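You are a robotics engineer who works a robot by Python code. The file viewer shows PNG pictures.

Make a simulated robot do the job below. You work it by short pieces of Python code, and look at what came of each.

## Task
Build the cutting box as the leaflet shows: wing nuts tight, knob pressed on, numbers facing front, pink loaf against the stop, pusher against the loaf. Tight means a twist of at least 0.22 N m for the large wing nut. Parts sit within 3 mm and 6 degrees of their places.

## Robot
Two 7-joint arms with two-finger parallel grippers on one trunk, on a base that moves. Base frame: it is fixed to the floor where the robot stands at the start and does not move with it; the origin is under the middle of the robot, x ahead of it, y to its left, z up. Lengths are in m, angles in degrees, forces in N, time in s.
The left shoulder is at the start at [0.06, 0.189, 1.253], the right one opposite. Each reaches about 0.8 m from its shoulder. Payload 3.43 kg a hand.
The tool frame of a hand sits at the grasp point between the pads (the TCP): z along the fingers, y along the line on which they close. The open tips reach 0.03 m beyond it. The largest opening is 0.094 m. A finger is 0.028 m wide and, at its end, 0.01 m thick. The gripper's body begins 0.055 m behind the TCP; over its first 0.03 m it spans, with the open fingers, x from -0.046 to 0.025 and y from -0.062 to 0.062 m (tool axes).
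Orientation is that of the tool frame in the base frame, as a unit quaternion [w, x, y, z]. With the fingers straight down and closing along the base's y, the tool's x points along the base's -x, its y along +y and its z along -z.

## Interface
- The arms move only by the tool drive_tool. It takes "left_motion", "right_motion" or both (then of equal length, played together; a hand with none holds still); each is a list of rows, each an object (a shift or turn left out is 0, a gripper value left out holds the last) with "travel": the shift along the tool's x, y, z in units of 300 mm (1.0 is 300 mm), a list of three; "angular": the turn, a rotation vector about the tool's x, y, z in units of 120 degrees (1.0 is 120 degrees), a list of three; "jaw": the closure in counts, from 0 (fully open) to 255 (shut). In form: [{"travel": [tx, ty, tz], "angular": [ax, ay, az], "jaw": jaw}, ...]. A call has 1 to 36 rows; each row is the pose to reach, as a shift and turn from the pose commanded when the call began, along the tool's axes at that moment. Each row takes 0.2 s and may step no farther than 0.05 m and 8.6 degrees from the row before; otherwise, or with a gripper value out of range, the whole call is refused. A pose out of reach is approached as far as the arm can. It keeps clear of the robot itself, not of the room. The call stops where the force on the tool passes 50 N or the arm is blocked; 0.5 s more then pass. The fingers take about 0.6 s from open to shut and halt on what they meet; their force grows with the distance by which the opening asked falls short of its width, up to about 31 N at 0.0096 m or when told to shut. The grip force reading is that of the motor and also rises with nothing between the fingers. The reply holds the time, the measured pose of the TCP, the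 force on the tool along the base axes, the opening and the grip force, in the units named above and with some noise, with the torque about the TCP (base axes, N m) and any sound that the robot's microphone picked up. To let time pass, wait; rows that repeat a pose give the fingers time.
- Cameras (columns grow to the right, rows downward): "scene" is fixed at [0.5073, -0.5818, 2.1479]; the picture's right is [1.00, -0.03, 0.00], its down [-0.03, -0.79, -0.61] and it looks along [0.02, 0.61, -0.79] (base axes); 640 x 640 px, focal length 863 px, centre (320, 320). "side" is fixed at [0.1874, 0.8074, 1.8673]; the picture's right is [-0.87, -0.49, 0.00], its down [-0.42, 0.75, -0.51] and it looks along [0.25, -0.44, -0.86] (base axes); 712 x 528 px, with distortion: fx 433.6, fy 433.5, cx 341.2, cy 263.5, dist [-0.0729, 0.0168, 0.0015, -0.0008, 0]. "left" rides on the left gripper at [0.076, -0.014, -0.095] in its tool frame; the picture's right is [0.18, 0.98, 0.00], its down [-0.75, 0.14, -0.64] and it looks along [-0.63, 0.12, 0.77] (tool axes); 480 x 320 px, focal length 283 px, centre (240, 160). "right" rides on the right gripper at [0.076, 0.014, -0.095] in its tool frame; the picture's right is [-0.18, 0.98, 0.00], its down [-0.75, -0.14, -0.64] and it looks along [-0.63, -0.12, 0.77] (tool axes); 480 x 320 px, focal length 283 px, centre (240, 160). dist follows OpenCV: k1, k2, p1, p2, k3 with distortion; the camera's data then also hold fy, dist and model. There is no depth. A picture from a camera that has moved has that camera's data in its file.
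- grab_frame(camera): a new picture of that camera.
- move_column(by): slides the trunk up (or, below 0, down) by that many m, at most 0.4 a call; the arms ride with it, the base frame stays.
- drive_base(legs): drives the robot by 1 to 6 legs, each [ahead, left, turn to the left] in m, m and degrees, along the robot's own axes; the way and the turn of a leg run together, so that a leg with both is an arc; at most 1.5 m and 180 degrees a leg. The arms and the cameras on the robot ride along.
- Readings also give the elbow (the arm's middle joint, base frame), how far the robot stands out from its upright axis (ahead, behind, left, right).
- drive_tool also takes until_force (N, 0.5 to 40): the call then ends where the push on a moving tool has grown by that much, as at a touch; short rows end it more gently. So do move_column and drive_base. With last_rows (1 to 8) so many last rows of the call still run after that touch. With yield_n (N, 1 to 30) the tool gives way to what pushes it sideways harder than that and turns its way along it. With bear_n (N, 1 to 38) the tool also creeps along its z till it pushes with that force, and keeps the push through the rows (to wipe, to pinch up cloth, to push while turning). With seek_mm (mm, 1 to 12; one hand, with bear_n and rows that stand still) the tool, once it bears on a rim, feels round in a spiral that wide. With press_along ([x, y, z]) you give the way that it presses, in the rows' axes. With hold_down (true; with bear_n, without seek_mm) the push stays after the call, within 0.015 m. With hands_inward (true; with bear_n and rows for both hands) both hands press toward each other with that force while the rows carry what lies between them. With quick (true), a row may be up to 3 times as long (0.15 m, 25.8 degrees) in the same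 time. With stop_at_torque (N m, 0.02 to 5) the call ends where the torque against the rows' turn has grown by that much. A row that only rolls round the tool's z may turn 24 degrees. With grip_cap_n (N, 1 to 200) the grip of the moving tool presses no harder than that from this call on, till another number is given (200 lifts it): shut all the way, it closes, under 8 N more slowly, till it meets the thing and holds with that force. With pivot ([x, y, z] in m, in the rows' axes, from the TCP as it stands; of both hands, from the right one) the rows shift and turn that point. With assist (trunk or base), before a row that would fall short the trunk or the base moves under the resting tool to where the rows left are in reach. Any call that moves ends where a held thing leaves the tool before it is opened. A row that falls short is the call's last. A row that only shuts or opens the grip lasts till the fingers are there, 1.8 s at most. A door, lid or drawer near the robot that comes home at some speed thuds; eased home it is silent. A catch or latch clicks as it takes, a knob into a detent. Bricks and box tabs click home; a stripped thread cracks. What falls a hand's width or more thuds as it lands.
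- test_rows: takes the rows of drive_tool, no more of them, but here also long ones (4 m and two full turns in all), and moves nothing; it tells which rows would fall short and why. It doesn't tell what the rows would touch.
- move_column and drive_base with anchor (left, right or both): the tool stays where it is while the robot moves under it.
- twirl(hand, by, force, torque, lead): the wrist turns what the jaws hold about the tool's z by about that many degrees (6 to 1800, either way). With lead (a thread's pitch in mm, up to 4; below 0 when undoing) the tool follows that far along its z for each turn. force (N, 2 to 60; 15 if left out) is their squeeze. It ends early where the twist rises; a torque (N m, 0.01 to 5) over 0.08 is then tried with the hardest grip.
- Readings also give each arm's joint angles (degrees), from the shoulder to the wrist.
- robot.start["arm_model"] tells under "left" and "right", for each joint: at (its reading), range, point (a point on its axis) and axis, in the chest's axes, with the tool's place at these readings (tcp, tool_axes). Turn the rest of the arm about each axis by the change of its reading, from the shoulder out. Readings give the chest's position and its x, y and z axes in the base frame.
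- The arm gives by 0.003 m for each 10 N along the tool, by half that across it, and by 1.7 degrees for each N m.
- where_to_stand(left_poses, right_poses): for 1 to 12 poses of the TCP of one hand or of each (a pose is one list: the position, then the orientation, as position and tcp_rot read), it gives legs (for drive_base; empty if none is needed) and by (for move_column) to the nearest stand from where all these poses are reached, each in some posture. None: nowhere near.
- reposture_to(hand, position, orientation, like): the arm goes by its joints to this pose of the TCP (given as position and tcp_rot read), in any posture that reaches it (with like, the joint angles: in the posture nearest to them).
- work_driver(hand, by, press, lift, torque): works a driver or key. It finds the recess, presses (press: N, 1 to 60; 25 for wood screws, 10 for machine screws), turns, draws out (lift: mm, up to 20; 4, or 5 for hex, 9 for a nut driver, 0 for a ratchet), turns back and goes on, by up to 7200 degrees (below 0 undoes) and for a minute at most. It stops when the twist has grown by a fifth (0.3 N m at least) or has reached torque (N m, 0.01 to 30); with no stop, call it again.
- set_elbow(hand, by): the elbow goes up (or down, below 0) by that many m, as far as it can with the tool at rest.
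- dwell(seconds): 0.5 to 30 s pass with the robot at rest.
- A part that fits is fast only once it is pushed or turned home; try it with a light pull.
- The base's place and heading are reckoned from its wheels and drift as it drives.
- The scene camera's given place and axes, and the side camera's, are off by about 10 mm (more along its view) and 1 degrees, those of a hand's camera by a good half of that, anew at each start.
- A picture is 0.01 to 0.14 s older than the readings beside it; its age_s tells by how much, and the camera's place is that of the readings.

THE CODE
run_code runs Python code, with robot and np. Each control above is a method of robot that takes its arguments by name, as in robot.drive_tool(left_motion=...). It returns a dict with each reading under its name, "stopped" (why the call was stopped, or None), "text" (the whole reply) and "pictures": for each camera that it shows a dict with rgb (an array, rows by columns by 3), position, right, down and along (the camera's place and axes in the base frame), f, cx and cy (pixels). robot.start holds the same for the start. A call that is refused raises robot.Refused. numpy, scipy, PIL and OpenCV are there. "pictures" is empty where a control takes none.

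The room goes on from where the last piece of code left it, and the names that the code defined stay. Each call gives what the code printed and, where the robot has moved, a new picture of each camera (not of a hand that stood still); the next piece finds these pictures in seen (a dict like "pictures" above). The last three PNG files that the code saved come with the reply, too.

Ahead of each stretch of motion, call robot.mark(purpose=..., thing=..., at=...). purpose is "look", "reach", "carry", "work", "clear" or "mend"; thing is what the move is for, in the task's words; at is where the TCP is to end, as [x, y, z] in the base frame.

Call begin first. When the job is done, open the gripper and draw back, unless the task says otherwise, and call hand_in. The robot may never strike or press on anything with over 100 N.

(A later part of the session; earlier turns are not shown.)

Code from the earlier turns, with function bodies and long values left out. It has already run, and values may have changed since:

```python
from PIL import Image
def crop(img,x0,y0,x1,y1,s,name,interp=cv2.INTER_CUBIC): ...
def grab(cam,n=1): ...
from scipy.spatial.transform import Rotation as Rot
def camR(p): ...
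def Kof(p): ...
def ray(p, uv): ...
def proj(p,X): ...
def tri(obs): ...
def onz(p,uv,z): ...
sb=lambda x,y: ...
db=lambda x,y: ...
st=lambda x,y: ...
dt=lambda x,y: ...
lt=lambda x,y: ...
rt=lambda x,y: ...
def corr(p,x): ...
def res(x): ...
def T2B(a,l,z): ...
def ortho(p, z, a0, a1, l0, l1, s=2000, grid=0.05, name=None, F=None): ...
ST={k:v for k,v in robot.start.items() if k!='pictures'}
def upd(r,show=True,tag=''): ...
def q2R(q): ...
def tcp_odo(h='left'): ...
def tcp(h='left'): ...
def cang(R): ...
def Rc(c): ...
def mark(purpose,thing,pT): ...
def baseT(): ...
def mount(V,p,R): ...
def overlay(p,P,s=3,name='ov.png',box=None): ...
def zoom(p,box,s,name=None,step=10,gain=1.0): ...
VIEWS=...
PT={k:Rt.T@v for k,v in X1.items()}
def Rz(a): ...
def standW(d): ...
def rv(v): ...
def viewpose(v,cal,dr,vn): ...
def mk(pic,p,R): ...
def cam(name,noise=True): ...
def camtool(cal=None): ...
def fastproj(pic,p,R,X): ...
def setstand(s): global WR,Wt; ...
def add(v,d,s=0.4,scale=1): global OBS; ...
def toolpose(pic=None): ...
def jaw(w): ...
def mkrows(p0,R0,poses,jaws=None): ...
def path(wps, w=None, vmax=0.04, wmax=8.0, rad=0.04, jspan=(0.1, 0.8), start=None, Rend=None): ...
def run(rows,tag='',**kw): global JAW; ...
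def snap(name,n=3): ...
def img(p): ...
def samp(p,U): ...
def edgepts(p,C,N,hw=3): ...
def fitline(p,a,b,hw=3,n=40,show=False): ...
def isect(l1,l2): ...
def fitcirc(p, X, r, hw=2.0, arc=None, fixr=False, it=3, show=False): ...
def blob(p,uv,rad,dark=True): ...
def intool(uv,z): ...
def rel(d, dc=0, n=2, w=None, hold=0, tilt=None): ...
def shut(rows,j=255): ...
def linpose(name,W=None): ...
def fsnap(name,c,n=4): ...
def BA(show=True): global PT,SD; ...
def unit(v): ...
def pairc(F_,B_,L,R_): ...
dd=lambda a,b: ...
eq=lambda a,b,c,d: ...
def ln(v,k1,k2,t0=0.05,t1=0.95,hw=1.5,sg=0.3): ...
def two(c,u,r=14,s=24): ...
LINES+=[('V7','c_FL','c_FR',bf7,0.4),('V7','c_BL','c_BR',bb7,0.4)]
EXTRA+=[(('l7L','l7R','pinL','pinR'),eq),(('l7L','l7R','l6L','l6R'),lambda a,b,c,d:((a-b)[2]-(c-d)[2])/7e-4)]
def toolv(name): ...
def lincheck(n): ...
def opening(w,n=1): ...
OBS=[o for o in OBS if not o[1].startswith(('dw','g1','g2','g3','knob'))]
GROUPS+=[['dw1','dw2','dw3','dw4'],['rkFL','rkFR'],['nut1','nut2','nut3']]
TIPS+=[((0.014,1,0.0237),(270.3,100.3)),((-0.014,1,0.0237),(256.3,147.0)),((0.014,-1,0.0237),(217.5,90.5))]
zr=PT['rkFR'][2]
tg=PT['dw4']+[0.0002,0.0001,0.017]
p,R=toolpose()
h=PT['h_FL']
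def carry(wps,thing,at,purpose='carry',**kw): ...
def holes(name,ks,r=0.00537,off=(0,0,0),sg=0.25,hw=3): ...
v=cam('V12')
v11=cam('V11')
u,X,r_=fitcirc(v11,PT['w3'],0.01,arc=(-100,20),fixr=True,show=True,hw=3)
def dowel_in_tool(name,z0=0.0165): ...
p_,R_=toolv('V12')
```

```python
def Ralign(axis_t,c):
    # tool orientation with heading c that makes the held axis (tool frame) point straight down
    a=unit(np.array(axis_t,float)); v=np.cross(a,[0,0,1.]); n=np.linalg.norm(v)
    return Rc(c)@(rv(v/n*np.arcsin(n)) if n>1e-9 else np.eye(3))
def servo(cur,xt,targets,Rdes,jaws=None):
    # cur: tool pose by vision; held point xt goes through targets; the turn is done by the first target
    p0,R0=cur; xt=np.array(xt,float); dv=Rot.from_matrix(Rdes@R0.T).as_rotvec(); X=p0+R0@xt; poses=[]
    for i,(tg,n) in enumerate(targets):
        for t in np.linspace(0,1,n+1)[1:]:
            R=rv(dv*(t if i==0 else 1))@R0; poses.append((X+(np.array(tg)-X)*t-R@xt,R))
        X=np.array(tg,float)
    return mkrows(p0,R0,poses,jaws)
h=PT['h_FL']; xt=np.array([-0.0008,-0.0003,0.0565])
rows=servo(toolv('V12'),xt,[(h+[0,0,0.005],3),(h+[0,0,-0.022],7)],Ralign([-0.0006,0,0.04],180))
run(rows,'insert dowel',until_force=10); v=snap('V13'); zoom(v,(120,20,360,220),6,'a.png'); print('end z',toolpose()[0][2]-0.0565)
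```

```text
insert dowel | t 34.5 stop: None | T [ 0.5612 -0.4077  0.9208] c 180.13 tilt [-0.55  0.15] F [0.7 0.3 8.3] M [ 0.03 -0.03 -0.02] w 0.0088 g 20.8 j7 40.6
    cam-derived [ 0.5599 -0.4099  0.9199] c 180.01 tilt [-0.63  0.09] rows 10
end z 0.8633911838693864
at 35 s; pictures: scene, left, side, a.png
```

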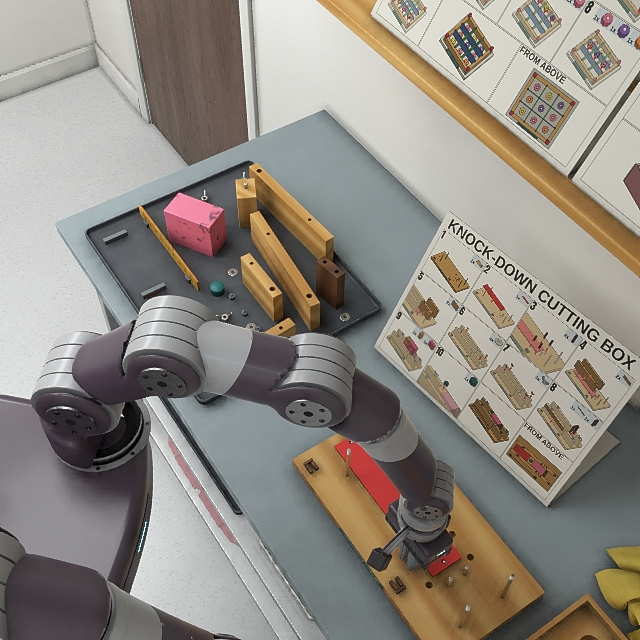

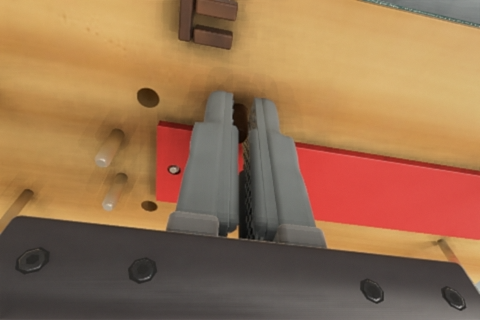

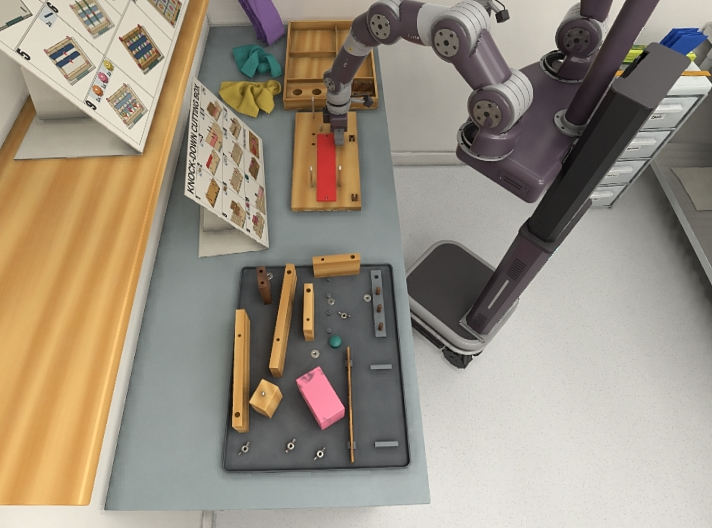

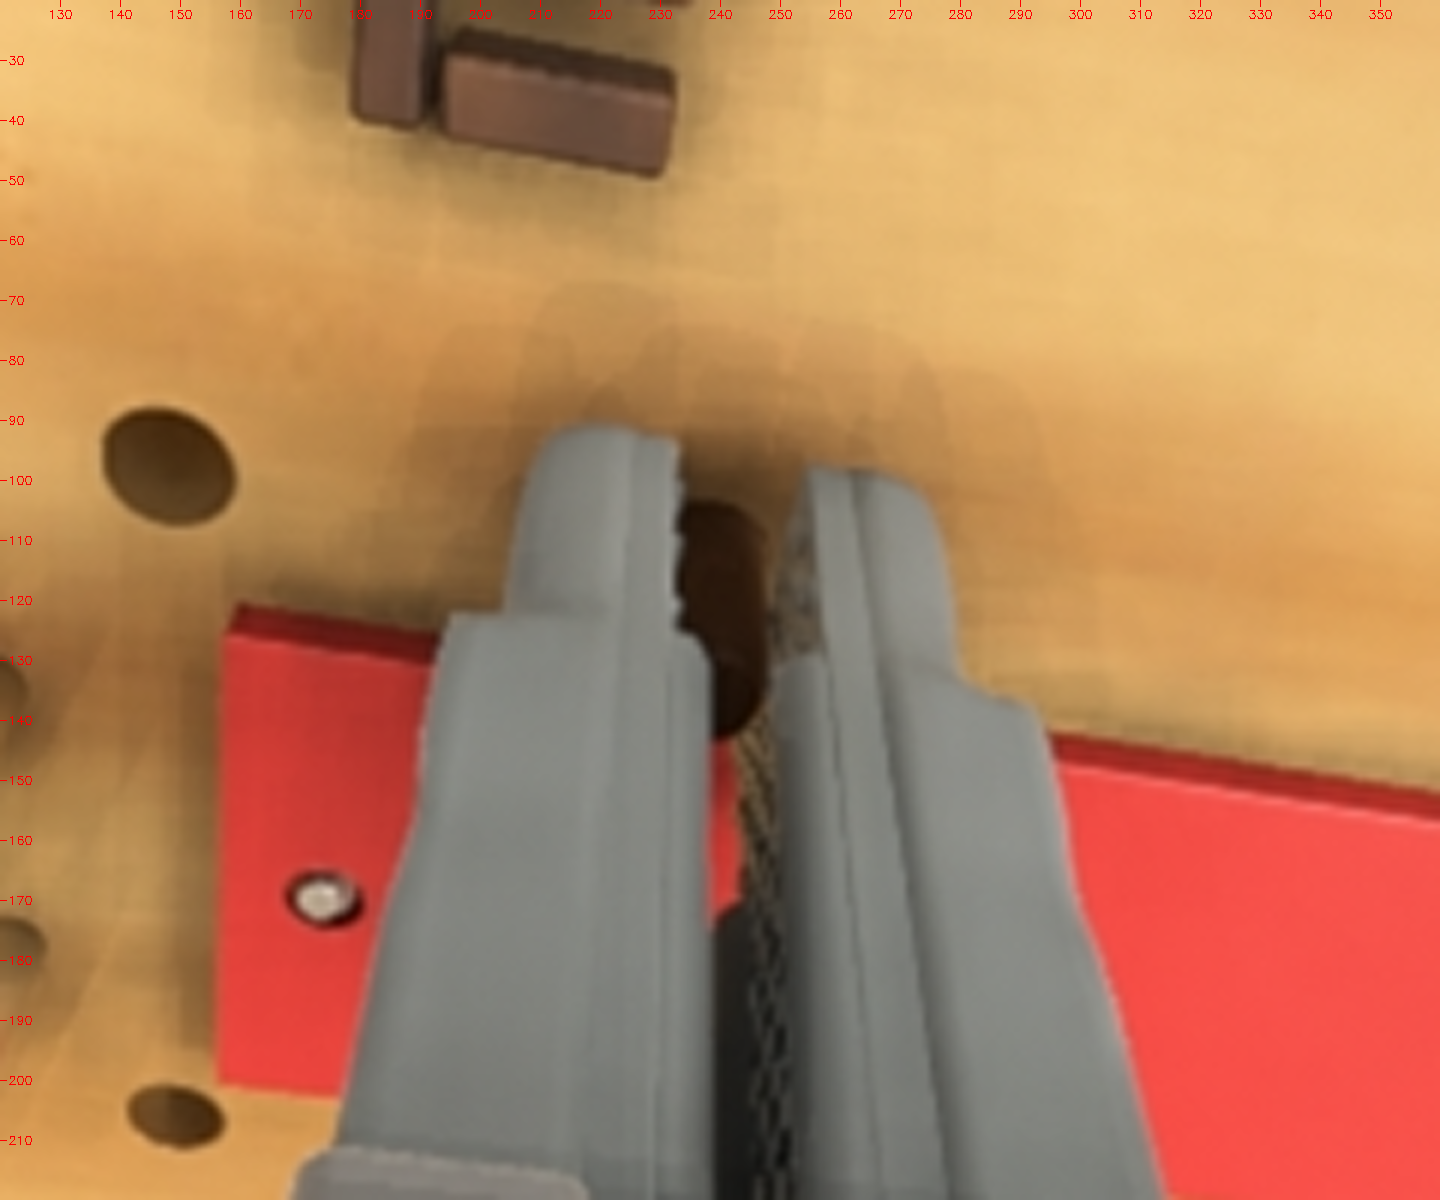

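```python
holes('V13',{'h_FR':None,'h_BR':None})
NV=[13]
def nsnap(): NV[0]+=1; n='V%d'%NV[0]; snap(n); return n
RK={'dw4':np.array([0.4721,0.0651]),'dw3':np.array([0.4716,0.1133]),'dw2':np.array([0.4714,0.1616]),'dw1':np.array([0.4711,0.2099])}
for k in RK:
    PT['r'+k]=np.r_[RK[k],PT['rkFR'][2]]; add('V10',{'r'+k:fitcirc(cam('V10'),PT['r'+k],0.00555,arc=(95,265),fixr=True)[0]},0.25)
GROUPS.append(['rkFR']+['r'+k for k in RK]); BA(False)
def fetch_dowel(k,left):
    p,R=toolpose(); mark('clear','dowel',[p[0],p[1],0.975]); run(opening(0.020),'open')
    d=PT[k]
    carry([(p[0],p[1],0.975,None),(0.48,-0.28,0.975,180),(d[0],d[1]-0.03,0.975,180),(d[0],d[1],0.95,180)],'dowel',d+[0,0,0.017],'reach',w=0.024,rad=0.03)
    n=nsnap(); c=cam(n); o={}
    for kk in ['dw4','dw3','dw2','dw1']:
        u=proj(c,PT['r'+kk])[0]
        if 25<u[0]<455 and not(185<u[0]<215) : o['r'+kk]=fitcirc(c,PT['r'+kk],0.00555,arc=(100,260),fixr=True,hw=4,show=True)[0]
    add(n,o,0.3); BA()
    c=cam(n); u,X,_=fitcirc(c,d-[0,0,0.001],0.0047,arc=(-80,80),fixr=True,show=True)
    overlay(c,{kk:PT[kk] for kk in PT if 'dw' in kk},2,'v.png')
    tg=np.array([X[0]+0.0002,X[1]+0.0003,d[2]+0.017]); cur=toolv(n); print('step',tg-cur[0])
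    assert np.abs((tg-cur[0])[:2]).max()<0.005
    run(shut(servo(cur,[0,0,0],[(tg,3)],Rc(180))),'grip dowel',grip_cap_n=20); nsnap()
    assert 0.007<ST['left_grip_width']<0.012
def dowel_over(hk):
    p,R=toolpose(); h=PT[hk]
    carry([(p[0],p[1],0.99,None),(0.48,-0.28,0.99,180),(h[0],h[1],0.98,180),(h[0],h[1],0.952,180)],'dowel',h+[0,0,0.039],rad=0.03)
    n=nsnap(); overlay(cam(n),{k:PT[k] for k in PT if k.startswith(('h_','sp','c_'))},3,'a.png'); return n
fetch_dowel('dw3',None); n=dowel_over('h_FR')
```

```text
circ [ 0.5604 -0.4549  0.8812] d 10.75 mm mad 0.05 mm
circ [ 0.6411 -0.4549  0.8811] d 10.54 mm mad 0.08 mm
open | t 35.5 stop: None | T [ 0.5612 -0.4076  0.9209] c 180.13 tilt [-0.66  0.18] F [ 0.8 -0.5 -0.4] M [ 0.02 -0.04 -0.01] w 0.0197 g 0.0 j7 40.6
    cam-derived [ 0.5598 -0.4098  0.9199] c 180.01 tilt [-0.68  0.09] rows 1
reach dowel | t 40.1 stop: None | T [0.473  0.1159 0.9468] c 179.90 tilt [-0.42 -0.24] F [0.1 0.4 0.3] M [-0.01  0.02  0.01] w 0.0242 g 0.0 j7 -44.3
    cam-derived [0.473  0.1135 0.9451] c 179.94 tilt [-0.35 -0.36] rows 18
circ [0.4726 0.064  0.8721] d 11.10 mm mad 0.05 mm
circ [0.4722 0.1122 0.8721] d 11.10 mm mad 0.05 mm
circ [0.4718 0.1603 0.8721] d 11.10 mm mad 0.00 mm
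circ [0.4715 0.2084 0.8721] d 11.10 mm mad 0.06 mm
left [-0.7 -1.3  7.4] [ 0.16  0.62 -0.02] +- [0.3 0.5 0.7] [0.09 0.09 0.07] tip [-0.3  0.4  0. ] 1.1 cam [ 0.0722 -0.014  -0.0885]
drift {0: array([ 0., -0., -0.]), 1: array([-1.95,  1.12,  0.36])}
V13 [-0.23  0.98  0.05] [ 0.027 -0.008  0.013]
V14 [-0.39  0.7   0.01] [ 0.038  0.013 -0.006]
circ [0.4711 0.1131 0.9012] d 9.40 mm mad 0.14 mm
step [-0.0013 -0.001  -0.0259]
grip dowel | t 42.5 stop: None | T [0.4706 0.1128 0.9206] c 179.91 tilt [ 0.22 -0.06] F [ 0.2 -0.7  0.9] M [ 0.02  0.01 -0.01] w 0.0088 g 21.5 j7 -45.5
    cam-derived [0.4685 0.112  0.9187] c 179.89 tilt [ 0.18 -0.09] rows 4
carry dowel | t 47.5 stop: None | T [ 0.5645 -0.4531  0.9514] c 180.49 tilt [-0.02  0.36] F [-0.2  0.4 -0.5] M [-0.02 -0.01  0.03] w 0.0088 g 21.5 j7 45.9
    cam-derived [ 0.5651 -0.4549  0.9508] c 180.34 tilt [0.06 0.34] rows 19
at 47 s; pictures: scene, left, side, v.png, a.png
```

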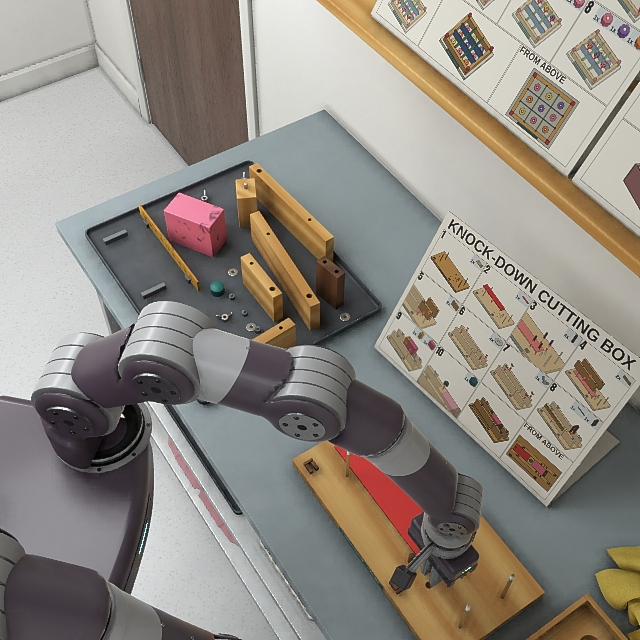

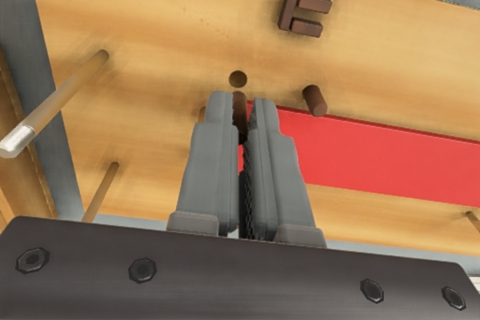

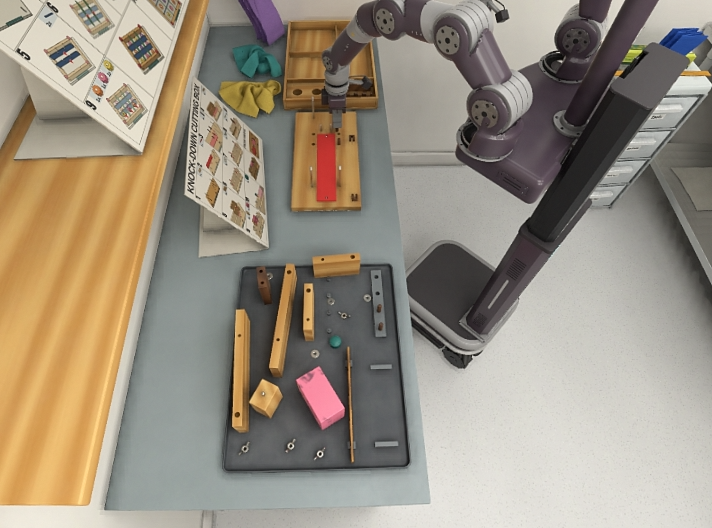

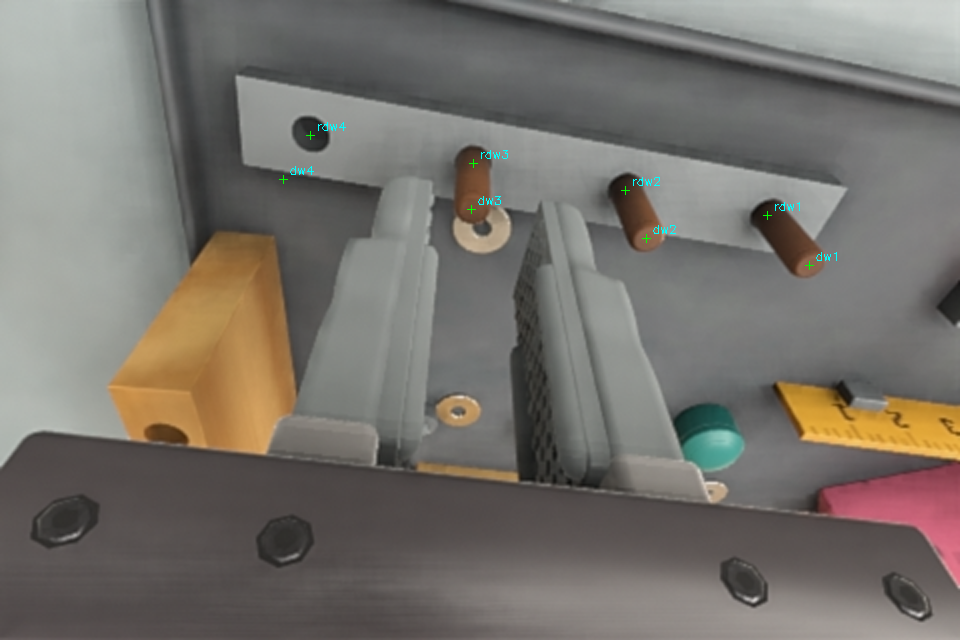

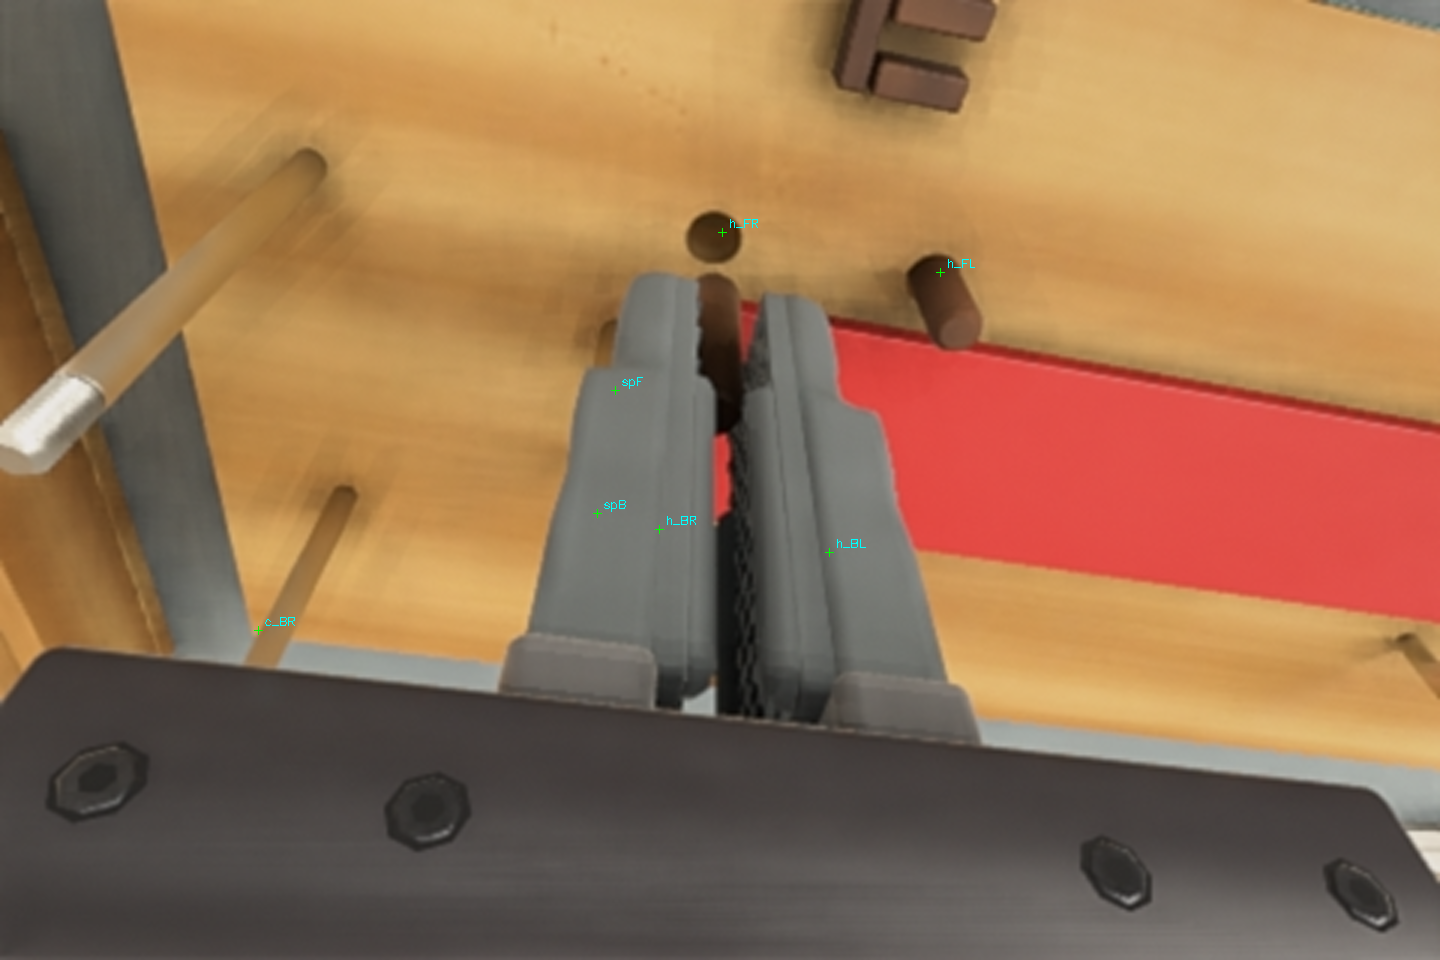

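```python
def segline(name,k1,k2,ua,ub,hw=4,sg=0.4,show=True):
    # edge k1-k2 between the picture columns (or rows, if given as ('v',..)) ua and ub
    c=cam(name); U=proj(c,np.linspace(PT[k1],PT[k2],400)); ax=1 if isinstance(ua,tuple) else 0
    if ax: ua,ub=ua[1],ub[1]
    a,b=U[np.abs(U[:,ax]-ua).argmin()],U[np.abs(U[:,ax]-ub).argmin()]
    l=fitline(c,a,b,hw,show=show); LINES.append((name,k1,k2,l,sg)); return l
def insert_dowel(n,hk):
    Xb,Xt=dowel_in_tool(n)
    # top and end lie 38.5 mm apart; the mean of both fits gives the offset at the assumed height
    h=PT[hk]; xt=np.array([Xb[0],-0.0003,0.0565]); ax=np.array([np.clip(0.7*(Xb[0]-Xt[0]),-0.001,0.001),0,0.04]); cur=toolv(n)
    print('end off',(cur[0]+cur[1]@xt-h))
    run(servo(cur,xt,[(h+[0,0,0.005],3),(h+[0,0,-0.021],7)],Ralign(ax,180)),'insert dowel',until_force=10)
    n2=nsnap(); print('end z',toolpose()[0][2]-0.0565); return n2
holes(n,{'h_FR':None},off=np.array([0.001,-0.0015,0]))
segline(n,'c_BL','c_BR',100,160); segline(n,'c_BL','c_BR',332,475); segline(n,'c_FR','c_BR',('v',5),('v',60),hw=5); 
BA(); n2=insert_dowel(n,'h_FR')
```

```text
circ [ 0.5617 -0.4552  0.8812] d 10.80 mm mad 0.06 mm
line mad 0.13 g 12.3
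line mad 0.09 g 10.2
line mad 0.06 g 43.7
left [-0.7 -1.3  7.3] [ 0.19  0.63 -0.03] +- [0.2 0.5 0.7] [0.09 0.09 0.07] tip [-0.3  0.4  0. ] 1.1 cam [ 0.0722 -0.014  -0.0886]
drift {0: array([ 0., -0., -0.]), 1: array([-1.94,  1.05,  0.36])}
V14 [-0.39  0.7   0.02] [ 0.038  0.013 -0.006]
V16 [-0.7   1.13 -0.95] [0.007 0.076 0.038]
lower end [ 0.     -0.0024  0.0555] upper end [-0.0015 -0.0008  0.017 ]
end off [0.0039 0.0004 0.012 ]
insert dowel | t 49.9 stop: None | T [ 0.5591 -0.4525  0.9214] c 179.66 tilt [ 1.61 -0.2 ] F [-1.6 -1.8  3.1] M [-0.06  0.07  0.01] w 0.0088 g 21.5 j7 47.1
    cam-derived [ 0.5582 -0.454   0.9195] c 179.66 tilt [ 1.6  -0.32] rows 10
end z 0.8629876978286894
at 50 s; pictures: scene, left, side
```

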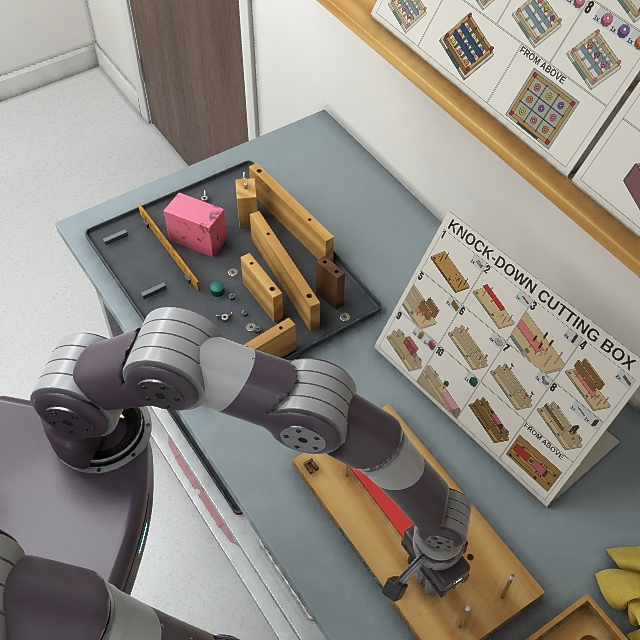

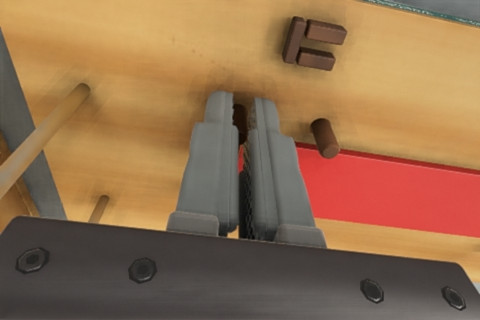

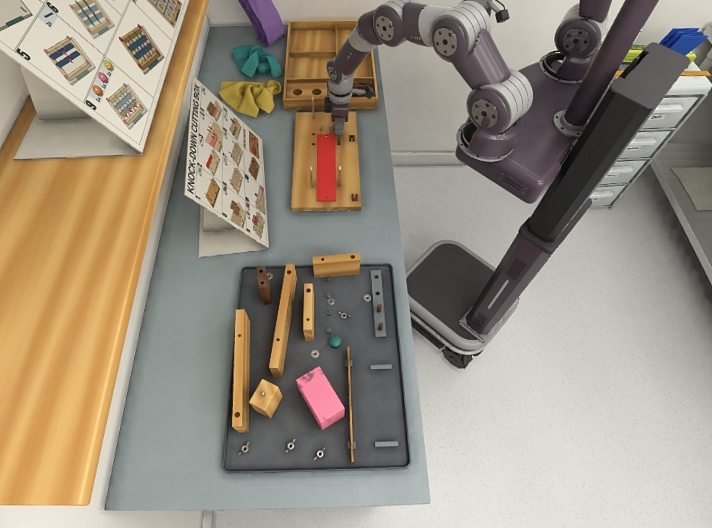

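```python
def dowel_in_tool(name,z0=0.0165):
    ct=mk(VIEWS[name]['pic'],camtool()['position'],camR(camtool())); out=[]
    for z,r,arc in((z0+0.039,0.0049,(-12,30)),(z0+0.0005,0.0044,(155,180))):
        X=np.array([0,-0.0003,z]); an=np.radians(np.linspace(*arc,15)); U=np.stack([np.cos(an),np.sin(an),0*an],1)
        C=proj(ct,X+r*U); N=proj(ct,X+r*U+[1e-4,0,0])-C; N/=np.linalg.norm(N,axis=1)[:,None]
        E,g=edgepts(ct,C,N,4); dx=np.array([onz(ct,e,z)[0] for e in E])-r*U[:,0]; X[0]=np.median(dx); out.append(X); print('x %.4f spread %.4f'%(X[0],np.median(np.abs(dx-X[0]))))
    return out
dowel_in_tool('V12'); dowel_in_tool(n)
fetch_dowel('dw2',None); n=dowel_over('h_BR')
```

```text
x -0.0006 spread 0.0001
x 0.0002 spread 0.0002
x -0.0000 spread 0.0004
x 0.0014 spread 0.0008
open | t 50.9 stop: None | T [ 0.56   -0.4514  0.9207] c 179.66 tilt [ 1.5  -0.17] F [ 0.1 -0.2  0. ] M [ 0.01  0.04 -0.03] w 0.0194 g 0.1 j7 47.3
    cam-derived [ 0.5595 -0.4535  0.9198] c 179.74 tilt [ 1.67 -0.2 ] rows 1
reach dowel | t 55.9 stop: None | T [0.4696 0.1618 0.95  ] c 180.13 tilt [ 0.11 -0.03] F [-0.5  0.7 -0.4] M [-0.02 -0.01 -0.02] w 0.024 g 0.2 j7 -49.9
    cam-derived [0.4672 0.161  0.9479] c 180.10 tilt [0.07 0.06] rows 20
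circ [0.4707 0.0654 0.8724] d 11.10 mm mad 0.06 mm
circ [0.4704 0.1131 0.8724] d 11.10 mm mad 0.06 mm
circ [0.47   0.161  0.8724] d 11.10 mm mad 0.06 mm
circ [0.4697 0.2089 0.8724] d 11.10 mm mad 0.07 mm
left [-0.7 -1.2  7.3] [ 0.19  0.62 -0.05] +- [0.2 0.5 0.7] [0.09 0.09 0.06] tip [-0.3  0.4 -0. ] 1.1 cam [ 0.0722 -0.014  -0.0886]
drift {0: array([ 0., -0., -0.]), 1: array([-1.83,  1.05,  0.35])}
V16 [-0.71  1.11 -0.96] [0.008 0.077 0.036]
V18 [0.61 0.03 0.67] [-0.005 -0.032  0.004]
circ [0.4704 0.161  0.9013] d 9.40 mm mad 0.11 mm
step [ 0.0027  0.0003 -0.0293]
grip dowel | t 57.8 stop: None | T [0.4732 0.1632 0.9212] c 180.13 tilt [-0.17 -0.19] F [-0.   1.2 -0.4] M [-0.03 -0.02 -0.01] w 0.0086 g 20.2 j7 -49.7
    cam-derived [0.4705 0.1614 0.9196] c 180.12 tilt [-0.19 -0.21] rows 4
carry dowel | t 63.5 stop: None | T [ 0.6412 -0.4529  0.9489] c 180.13 tilt [-0.11  0.03] F [-0.9 -0.5  0.3] M [-0.02  0.02 -0.02] w 0.0088 g 20.3 j7 39.5
    cam-derived [ 0.6392 -0.4534  0.9489] c 180.08 tilt [-0.12  0.06] rows 22
at 64 s; pictures: scene, left, side, v.png, a.png
```

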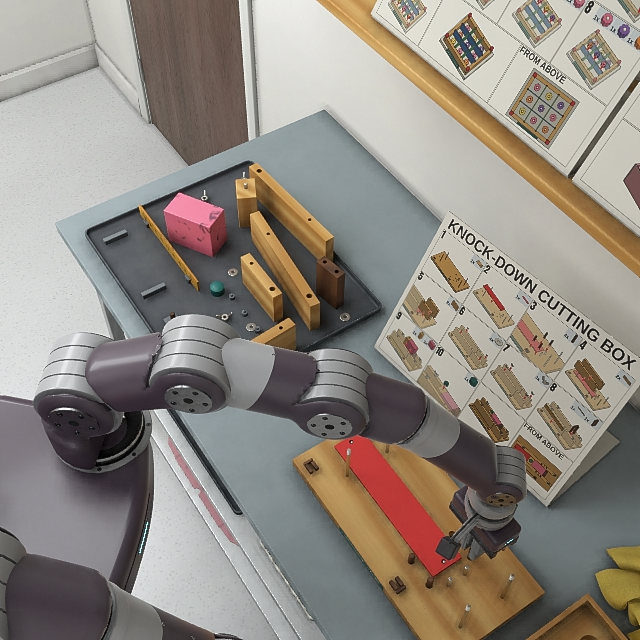

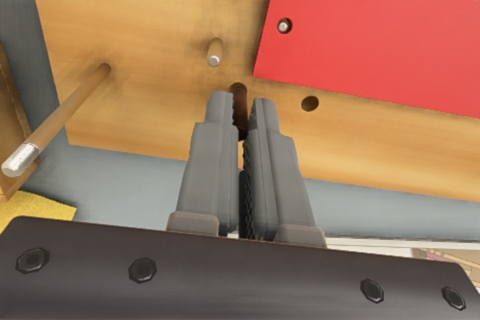

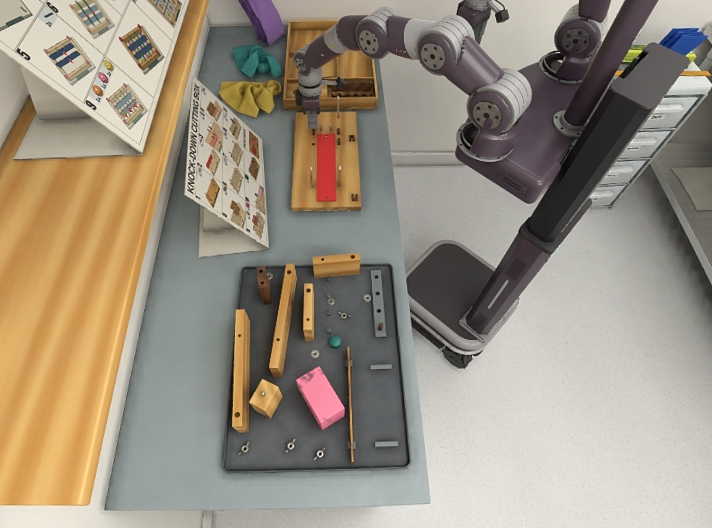

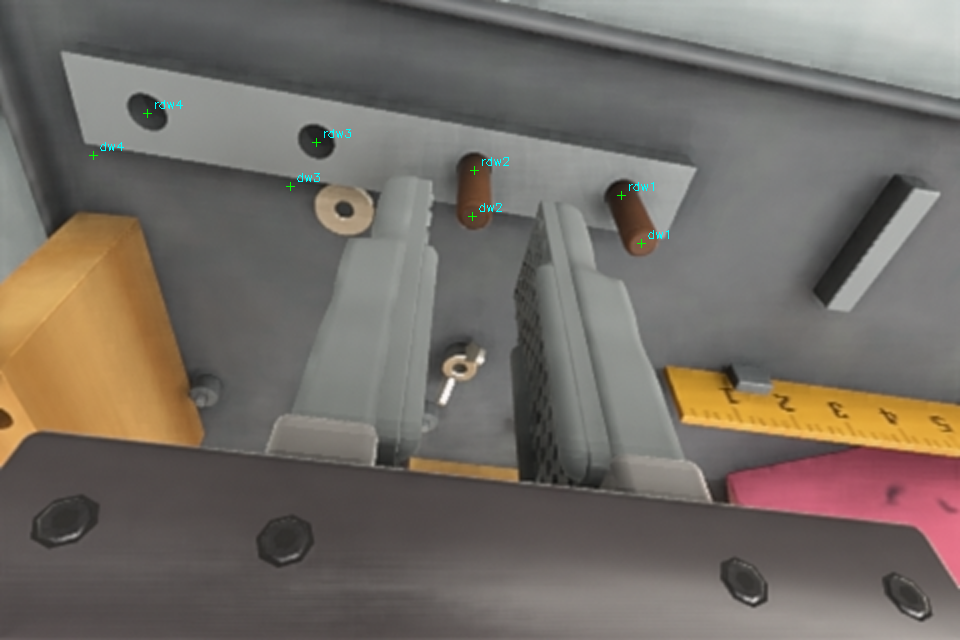

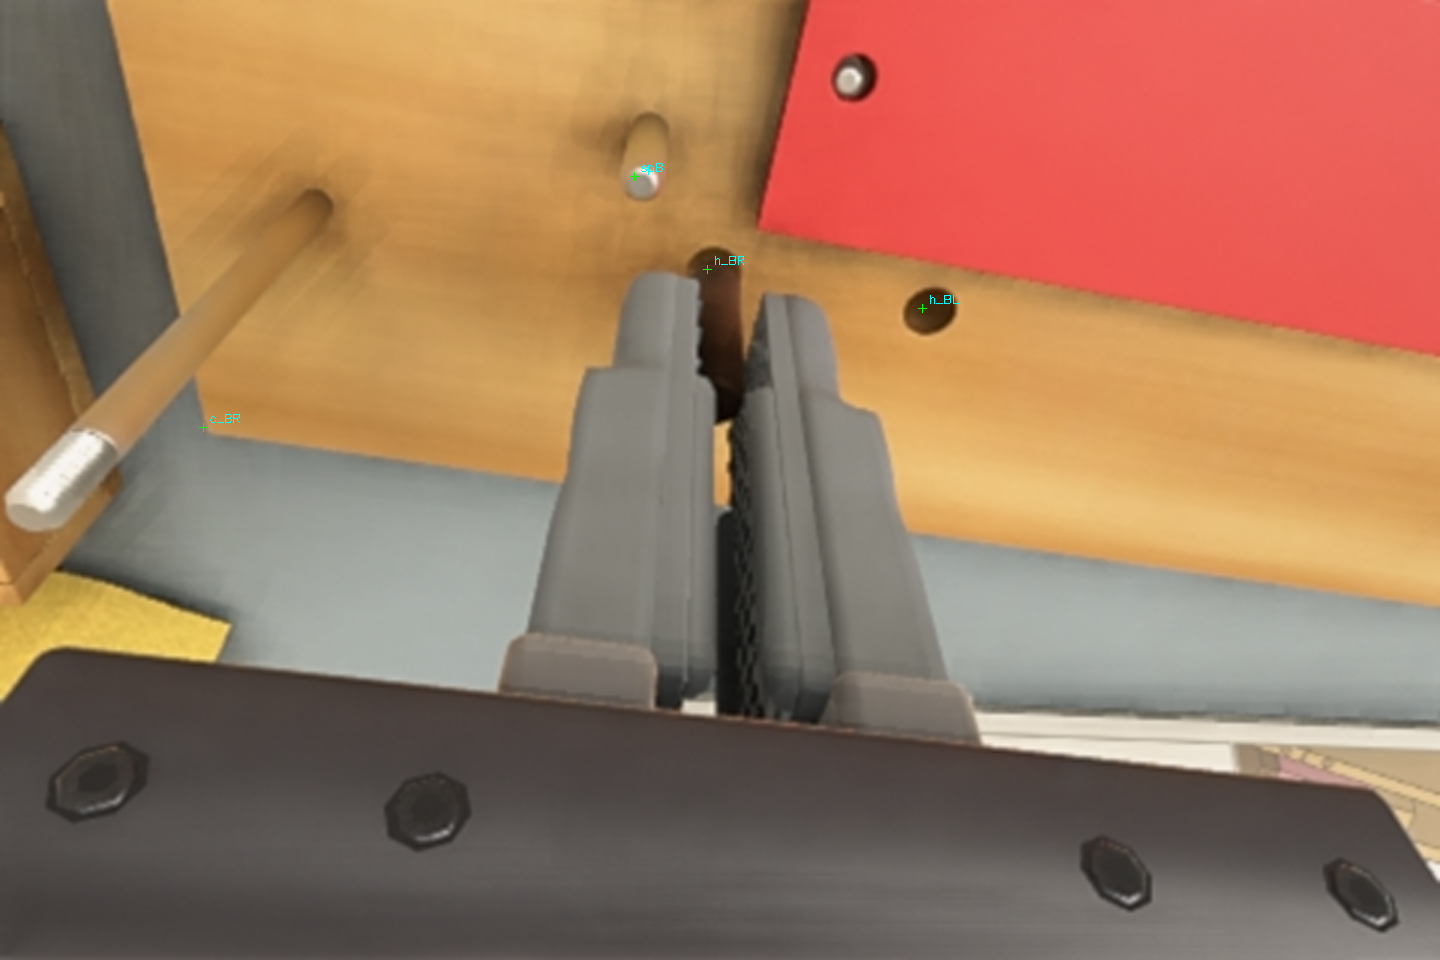

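```python
def rackloc(n):
    c=cam(n); o={}
    for kk in ['dw4','dw3','dw2','dw1']:
        u=proj(c,PT['r'+kk])[0]
        if 25<u[0]<455 and not(160<u[0]<305) : o['r'+kk]=fitcirc(c,PT['r'+kk],0.00555,arc=(100,260),fixr=True,hw=4,show=True)[0]
    add(n,o,0.3)
g='V%d'%(NV[0]-1); rackloc(g)
holes(n,{'h_BL':None,'h_BR':(130,230)},off=np.array([0.0003,0.0015,0]))
segline(n,'c_BL','c_BR',75,180); segline(n,'c_BL','c_BR',310,475); segline(n,'c_FR','c_BR',('v',5),('v',90),hw=5)
add(n,{'spB':(642/3,184/3),'sBRt':(38/3,505/3)},0.5)
BA(); p_,R_=toolv(g); print('top',R_.T@(PT['dw2']-p_),'hole',R_.T@(PT['rdw2']-p_))
dowel_in_tool(n,z0=(R_.T@(PT['dw2']-p_))[2]); zoom(cam(n),(200,60,280,160),12,'a.png')
print(toolv(n)[0],PT['h_BR'])
```

```text
circ [0.4713 0.0648 0.8722] d 11.10 mm mad 0.06 mm
circ [0.471  0.1127 0.8723] d 11.10 mm mad 0.04 mm
circ [0.4702 0.2085 0.8723] d 11.10 mm mad 0.00 mm
circ [ 0.6419 -0.4074  0.8812] d 10.75 mm mad 0.06 mm
circ [ 0.6419 -0.4528  0.8811] d 10.74 mm mad 0.06 mm
line mad 0.09 g 16.1
line mad 0.1 g 13.8
line mad 0.06 g 40.3
left [-0.7 -1.2  7.4] [ 0.19  0.62 -0.06] +- [0.2 0.5 0.7] [0.08 0.08 0.06] tip [-0.3  0.4 -0. ] 1.1 cam [ 0.0721 -0.014  -0.0886]
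drift {0: array([ 0., -0., -0.]), 1: array([-1.79,  1.13,  0.35])}
V19 [0.29 0.32 0.45] [ 0.007 -0.016 -0.001]
V20 [-0.01 -0.92 -1.1 ] [-0.021  0.02  -0.03 ]
top [ 0.0001 -0.0011  0.018 ] hole [-0.0005 -0.0005  0.0478]
x 0.0023 spread 0.0000
x -0.0001 spread 0.0001
[ 0.6392 -0.4543  0.9477] [ 0.6413 -0.4538  0.8813]
at 64 s; pictures: a.png
```

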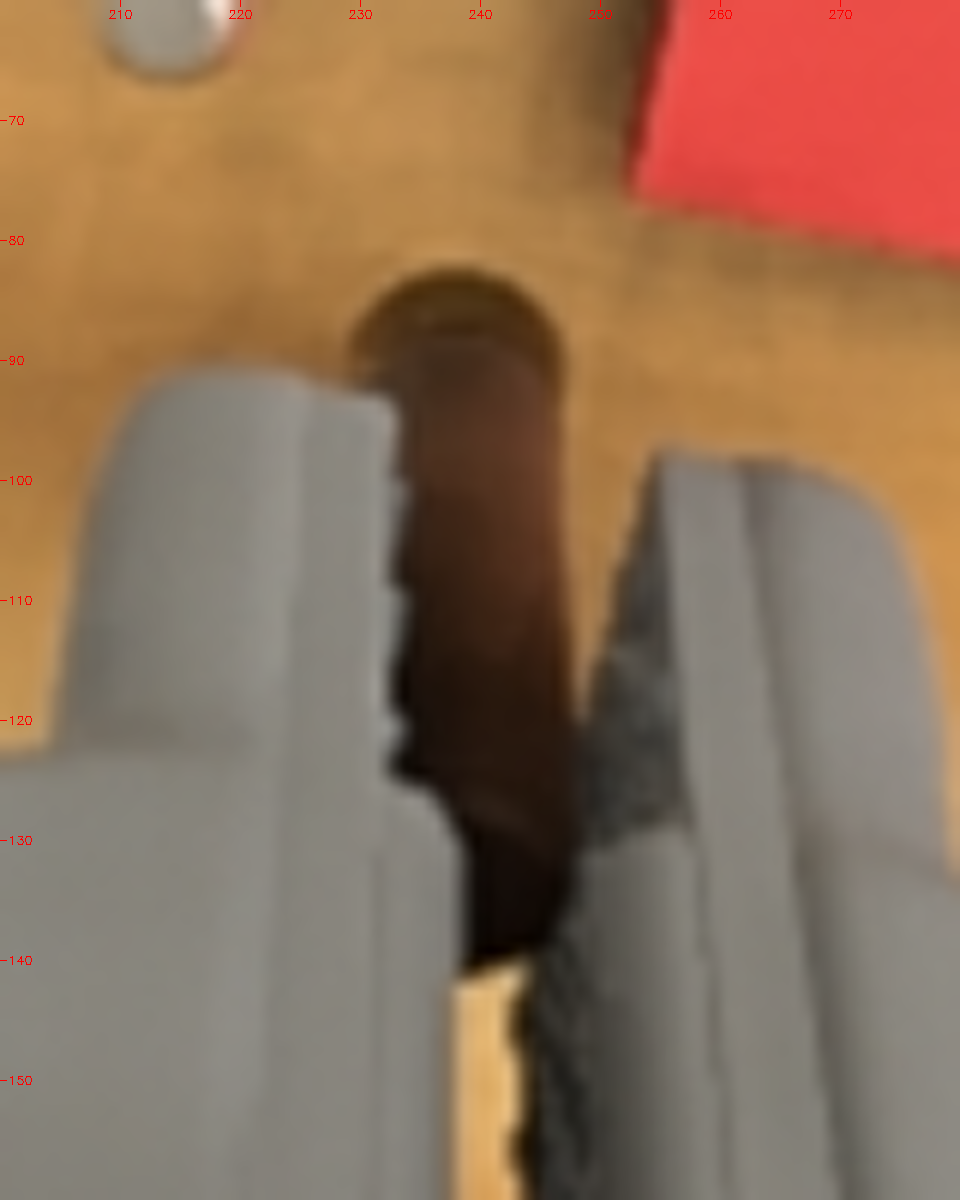

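```python
def insert2(n,hk,xt,ax):
    h=PT[hk]; cur=toolv(n); print('end off',(cur[0]+cur[1]@xt-h))
    run(servo(cur,xt,[(h+[0,0,0.004],3),(h+[0,0,-0.021],7)],Ralign(ax,180)),'insert dowel',until_force=10)
    n2=nsnap(); z=toolpose()[0][2]-xt[2]; print('end z',z); return z
z=insert2(n,'h_BR',np.array([-0.0005,-0.0003,0.058]),[-0.0003,0,0.04])
if z<0.8655:
    fetch_dowel('dw1',None); n=dowel_over('h_BL')
```

```text
end off [-0.0018 -0.0007  0.0084]
insert dowel | t 65.9 stop: None | T [ 0.6429 -0.4523  0.9208] c 179.76 tilt [-0.25 -0.05] F [-0.4  0.   1.5] M [-0.01  0.04 -0.02] w 0.0088 g 20.3 j7 38.8
    cam-derived [ 0.6414 -0.4545  0.9215] c 179.84 tilt [-0.32  0.1 ] rows 10
end z 0.8635025712141559
open | t 66.5 stop: None | T [ 0.6446 -0.4538  0.9216] c 179.91 tilt [-0.44  0.12] F [ 0.5 -0.7  0. ] M [-0.01 -0.01  0.02] w 0.0198 g 0.0 j7 38.8
    cam-derived [ 0.6432 -0.4537  0.9211] c 179.86 tilt [-0.38  0.21] rows 1
reach dowel | t 71.9 stop: None | T [0.4708 0.2126 0.9512] c 180.02 tilt [ 0.11 -0.03] F [-1.   0.3  0.3] M [-0.01 -0.01  0.01] w 0.0231 g 0.1 j7 -54.5
    cam-derived [0.4699 0.2103 0.9482] c 179.99 tilt [ 0.09 -0.04] rows 22
circ [0.472  0.1133 0.8723] d 11.10 mm mad 0.07 mm
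circ [0.4717 0.1612 0.8723] d 11.10 mm mad 0.06 mm
circ [0.4713 0.2091 0.8723] d 11.10 mm mad 0.06 mm
left [-0.7 -1.2  7.4] [ 0.19  0.61 -0.06] +- [0.2 0.4 0.7] [0.08 0.08 0.06] tip [-0.3  0.4 -0. ] 1.1 cam [ 0.0722 -0.014  -0.0886]
drift {0: array([ 0., -0., -0.]), 1: array([-1.85,  1.14,  0.35])}
V20 [-0.02 -0.92 -1.1 ] [-0.02   0.02  -0.031]
V22 [-0.47 -0.01  0.34] [-0.012  0.011  0.001]
circ [0.4703 0.2092 0.9011] d 9.40 mm mad 0.06 mm
step [ 0.0012 -0.0008 -0.0294]
grip dowel | t 74.0 stop: None | T [0.4732 0.2091 0.9213] c 180.13 tilt [-0.14 -0.08] F [1.  0.3 0. ] M [0.03 0.02 0.  ] w 0.0089 g 19.2 j7 -53.8
    cam-derived [0.4727 0.2086 0.9198] c 180.09 tilt [-0.07 -0.02] rows 4
carry dowel | t 79.6 stop: None | T [ 0.638  -0.4095  0.9518] c 180.13 tilt [-0.14 -0.08] F [ 0.3 -0.2  1. ] M [ 0.    0.   -0.01] w 0.0089 g 19.2 j7 35.5
    cam-derived [ 0.6372 -0.4099  0.9514] c 180.06 tilt [-0.07 -0.07] rows 22
at 80 s; pictures: scene, left, side, v.png, a.png
```

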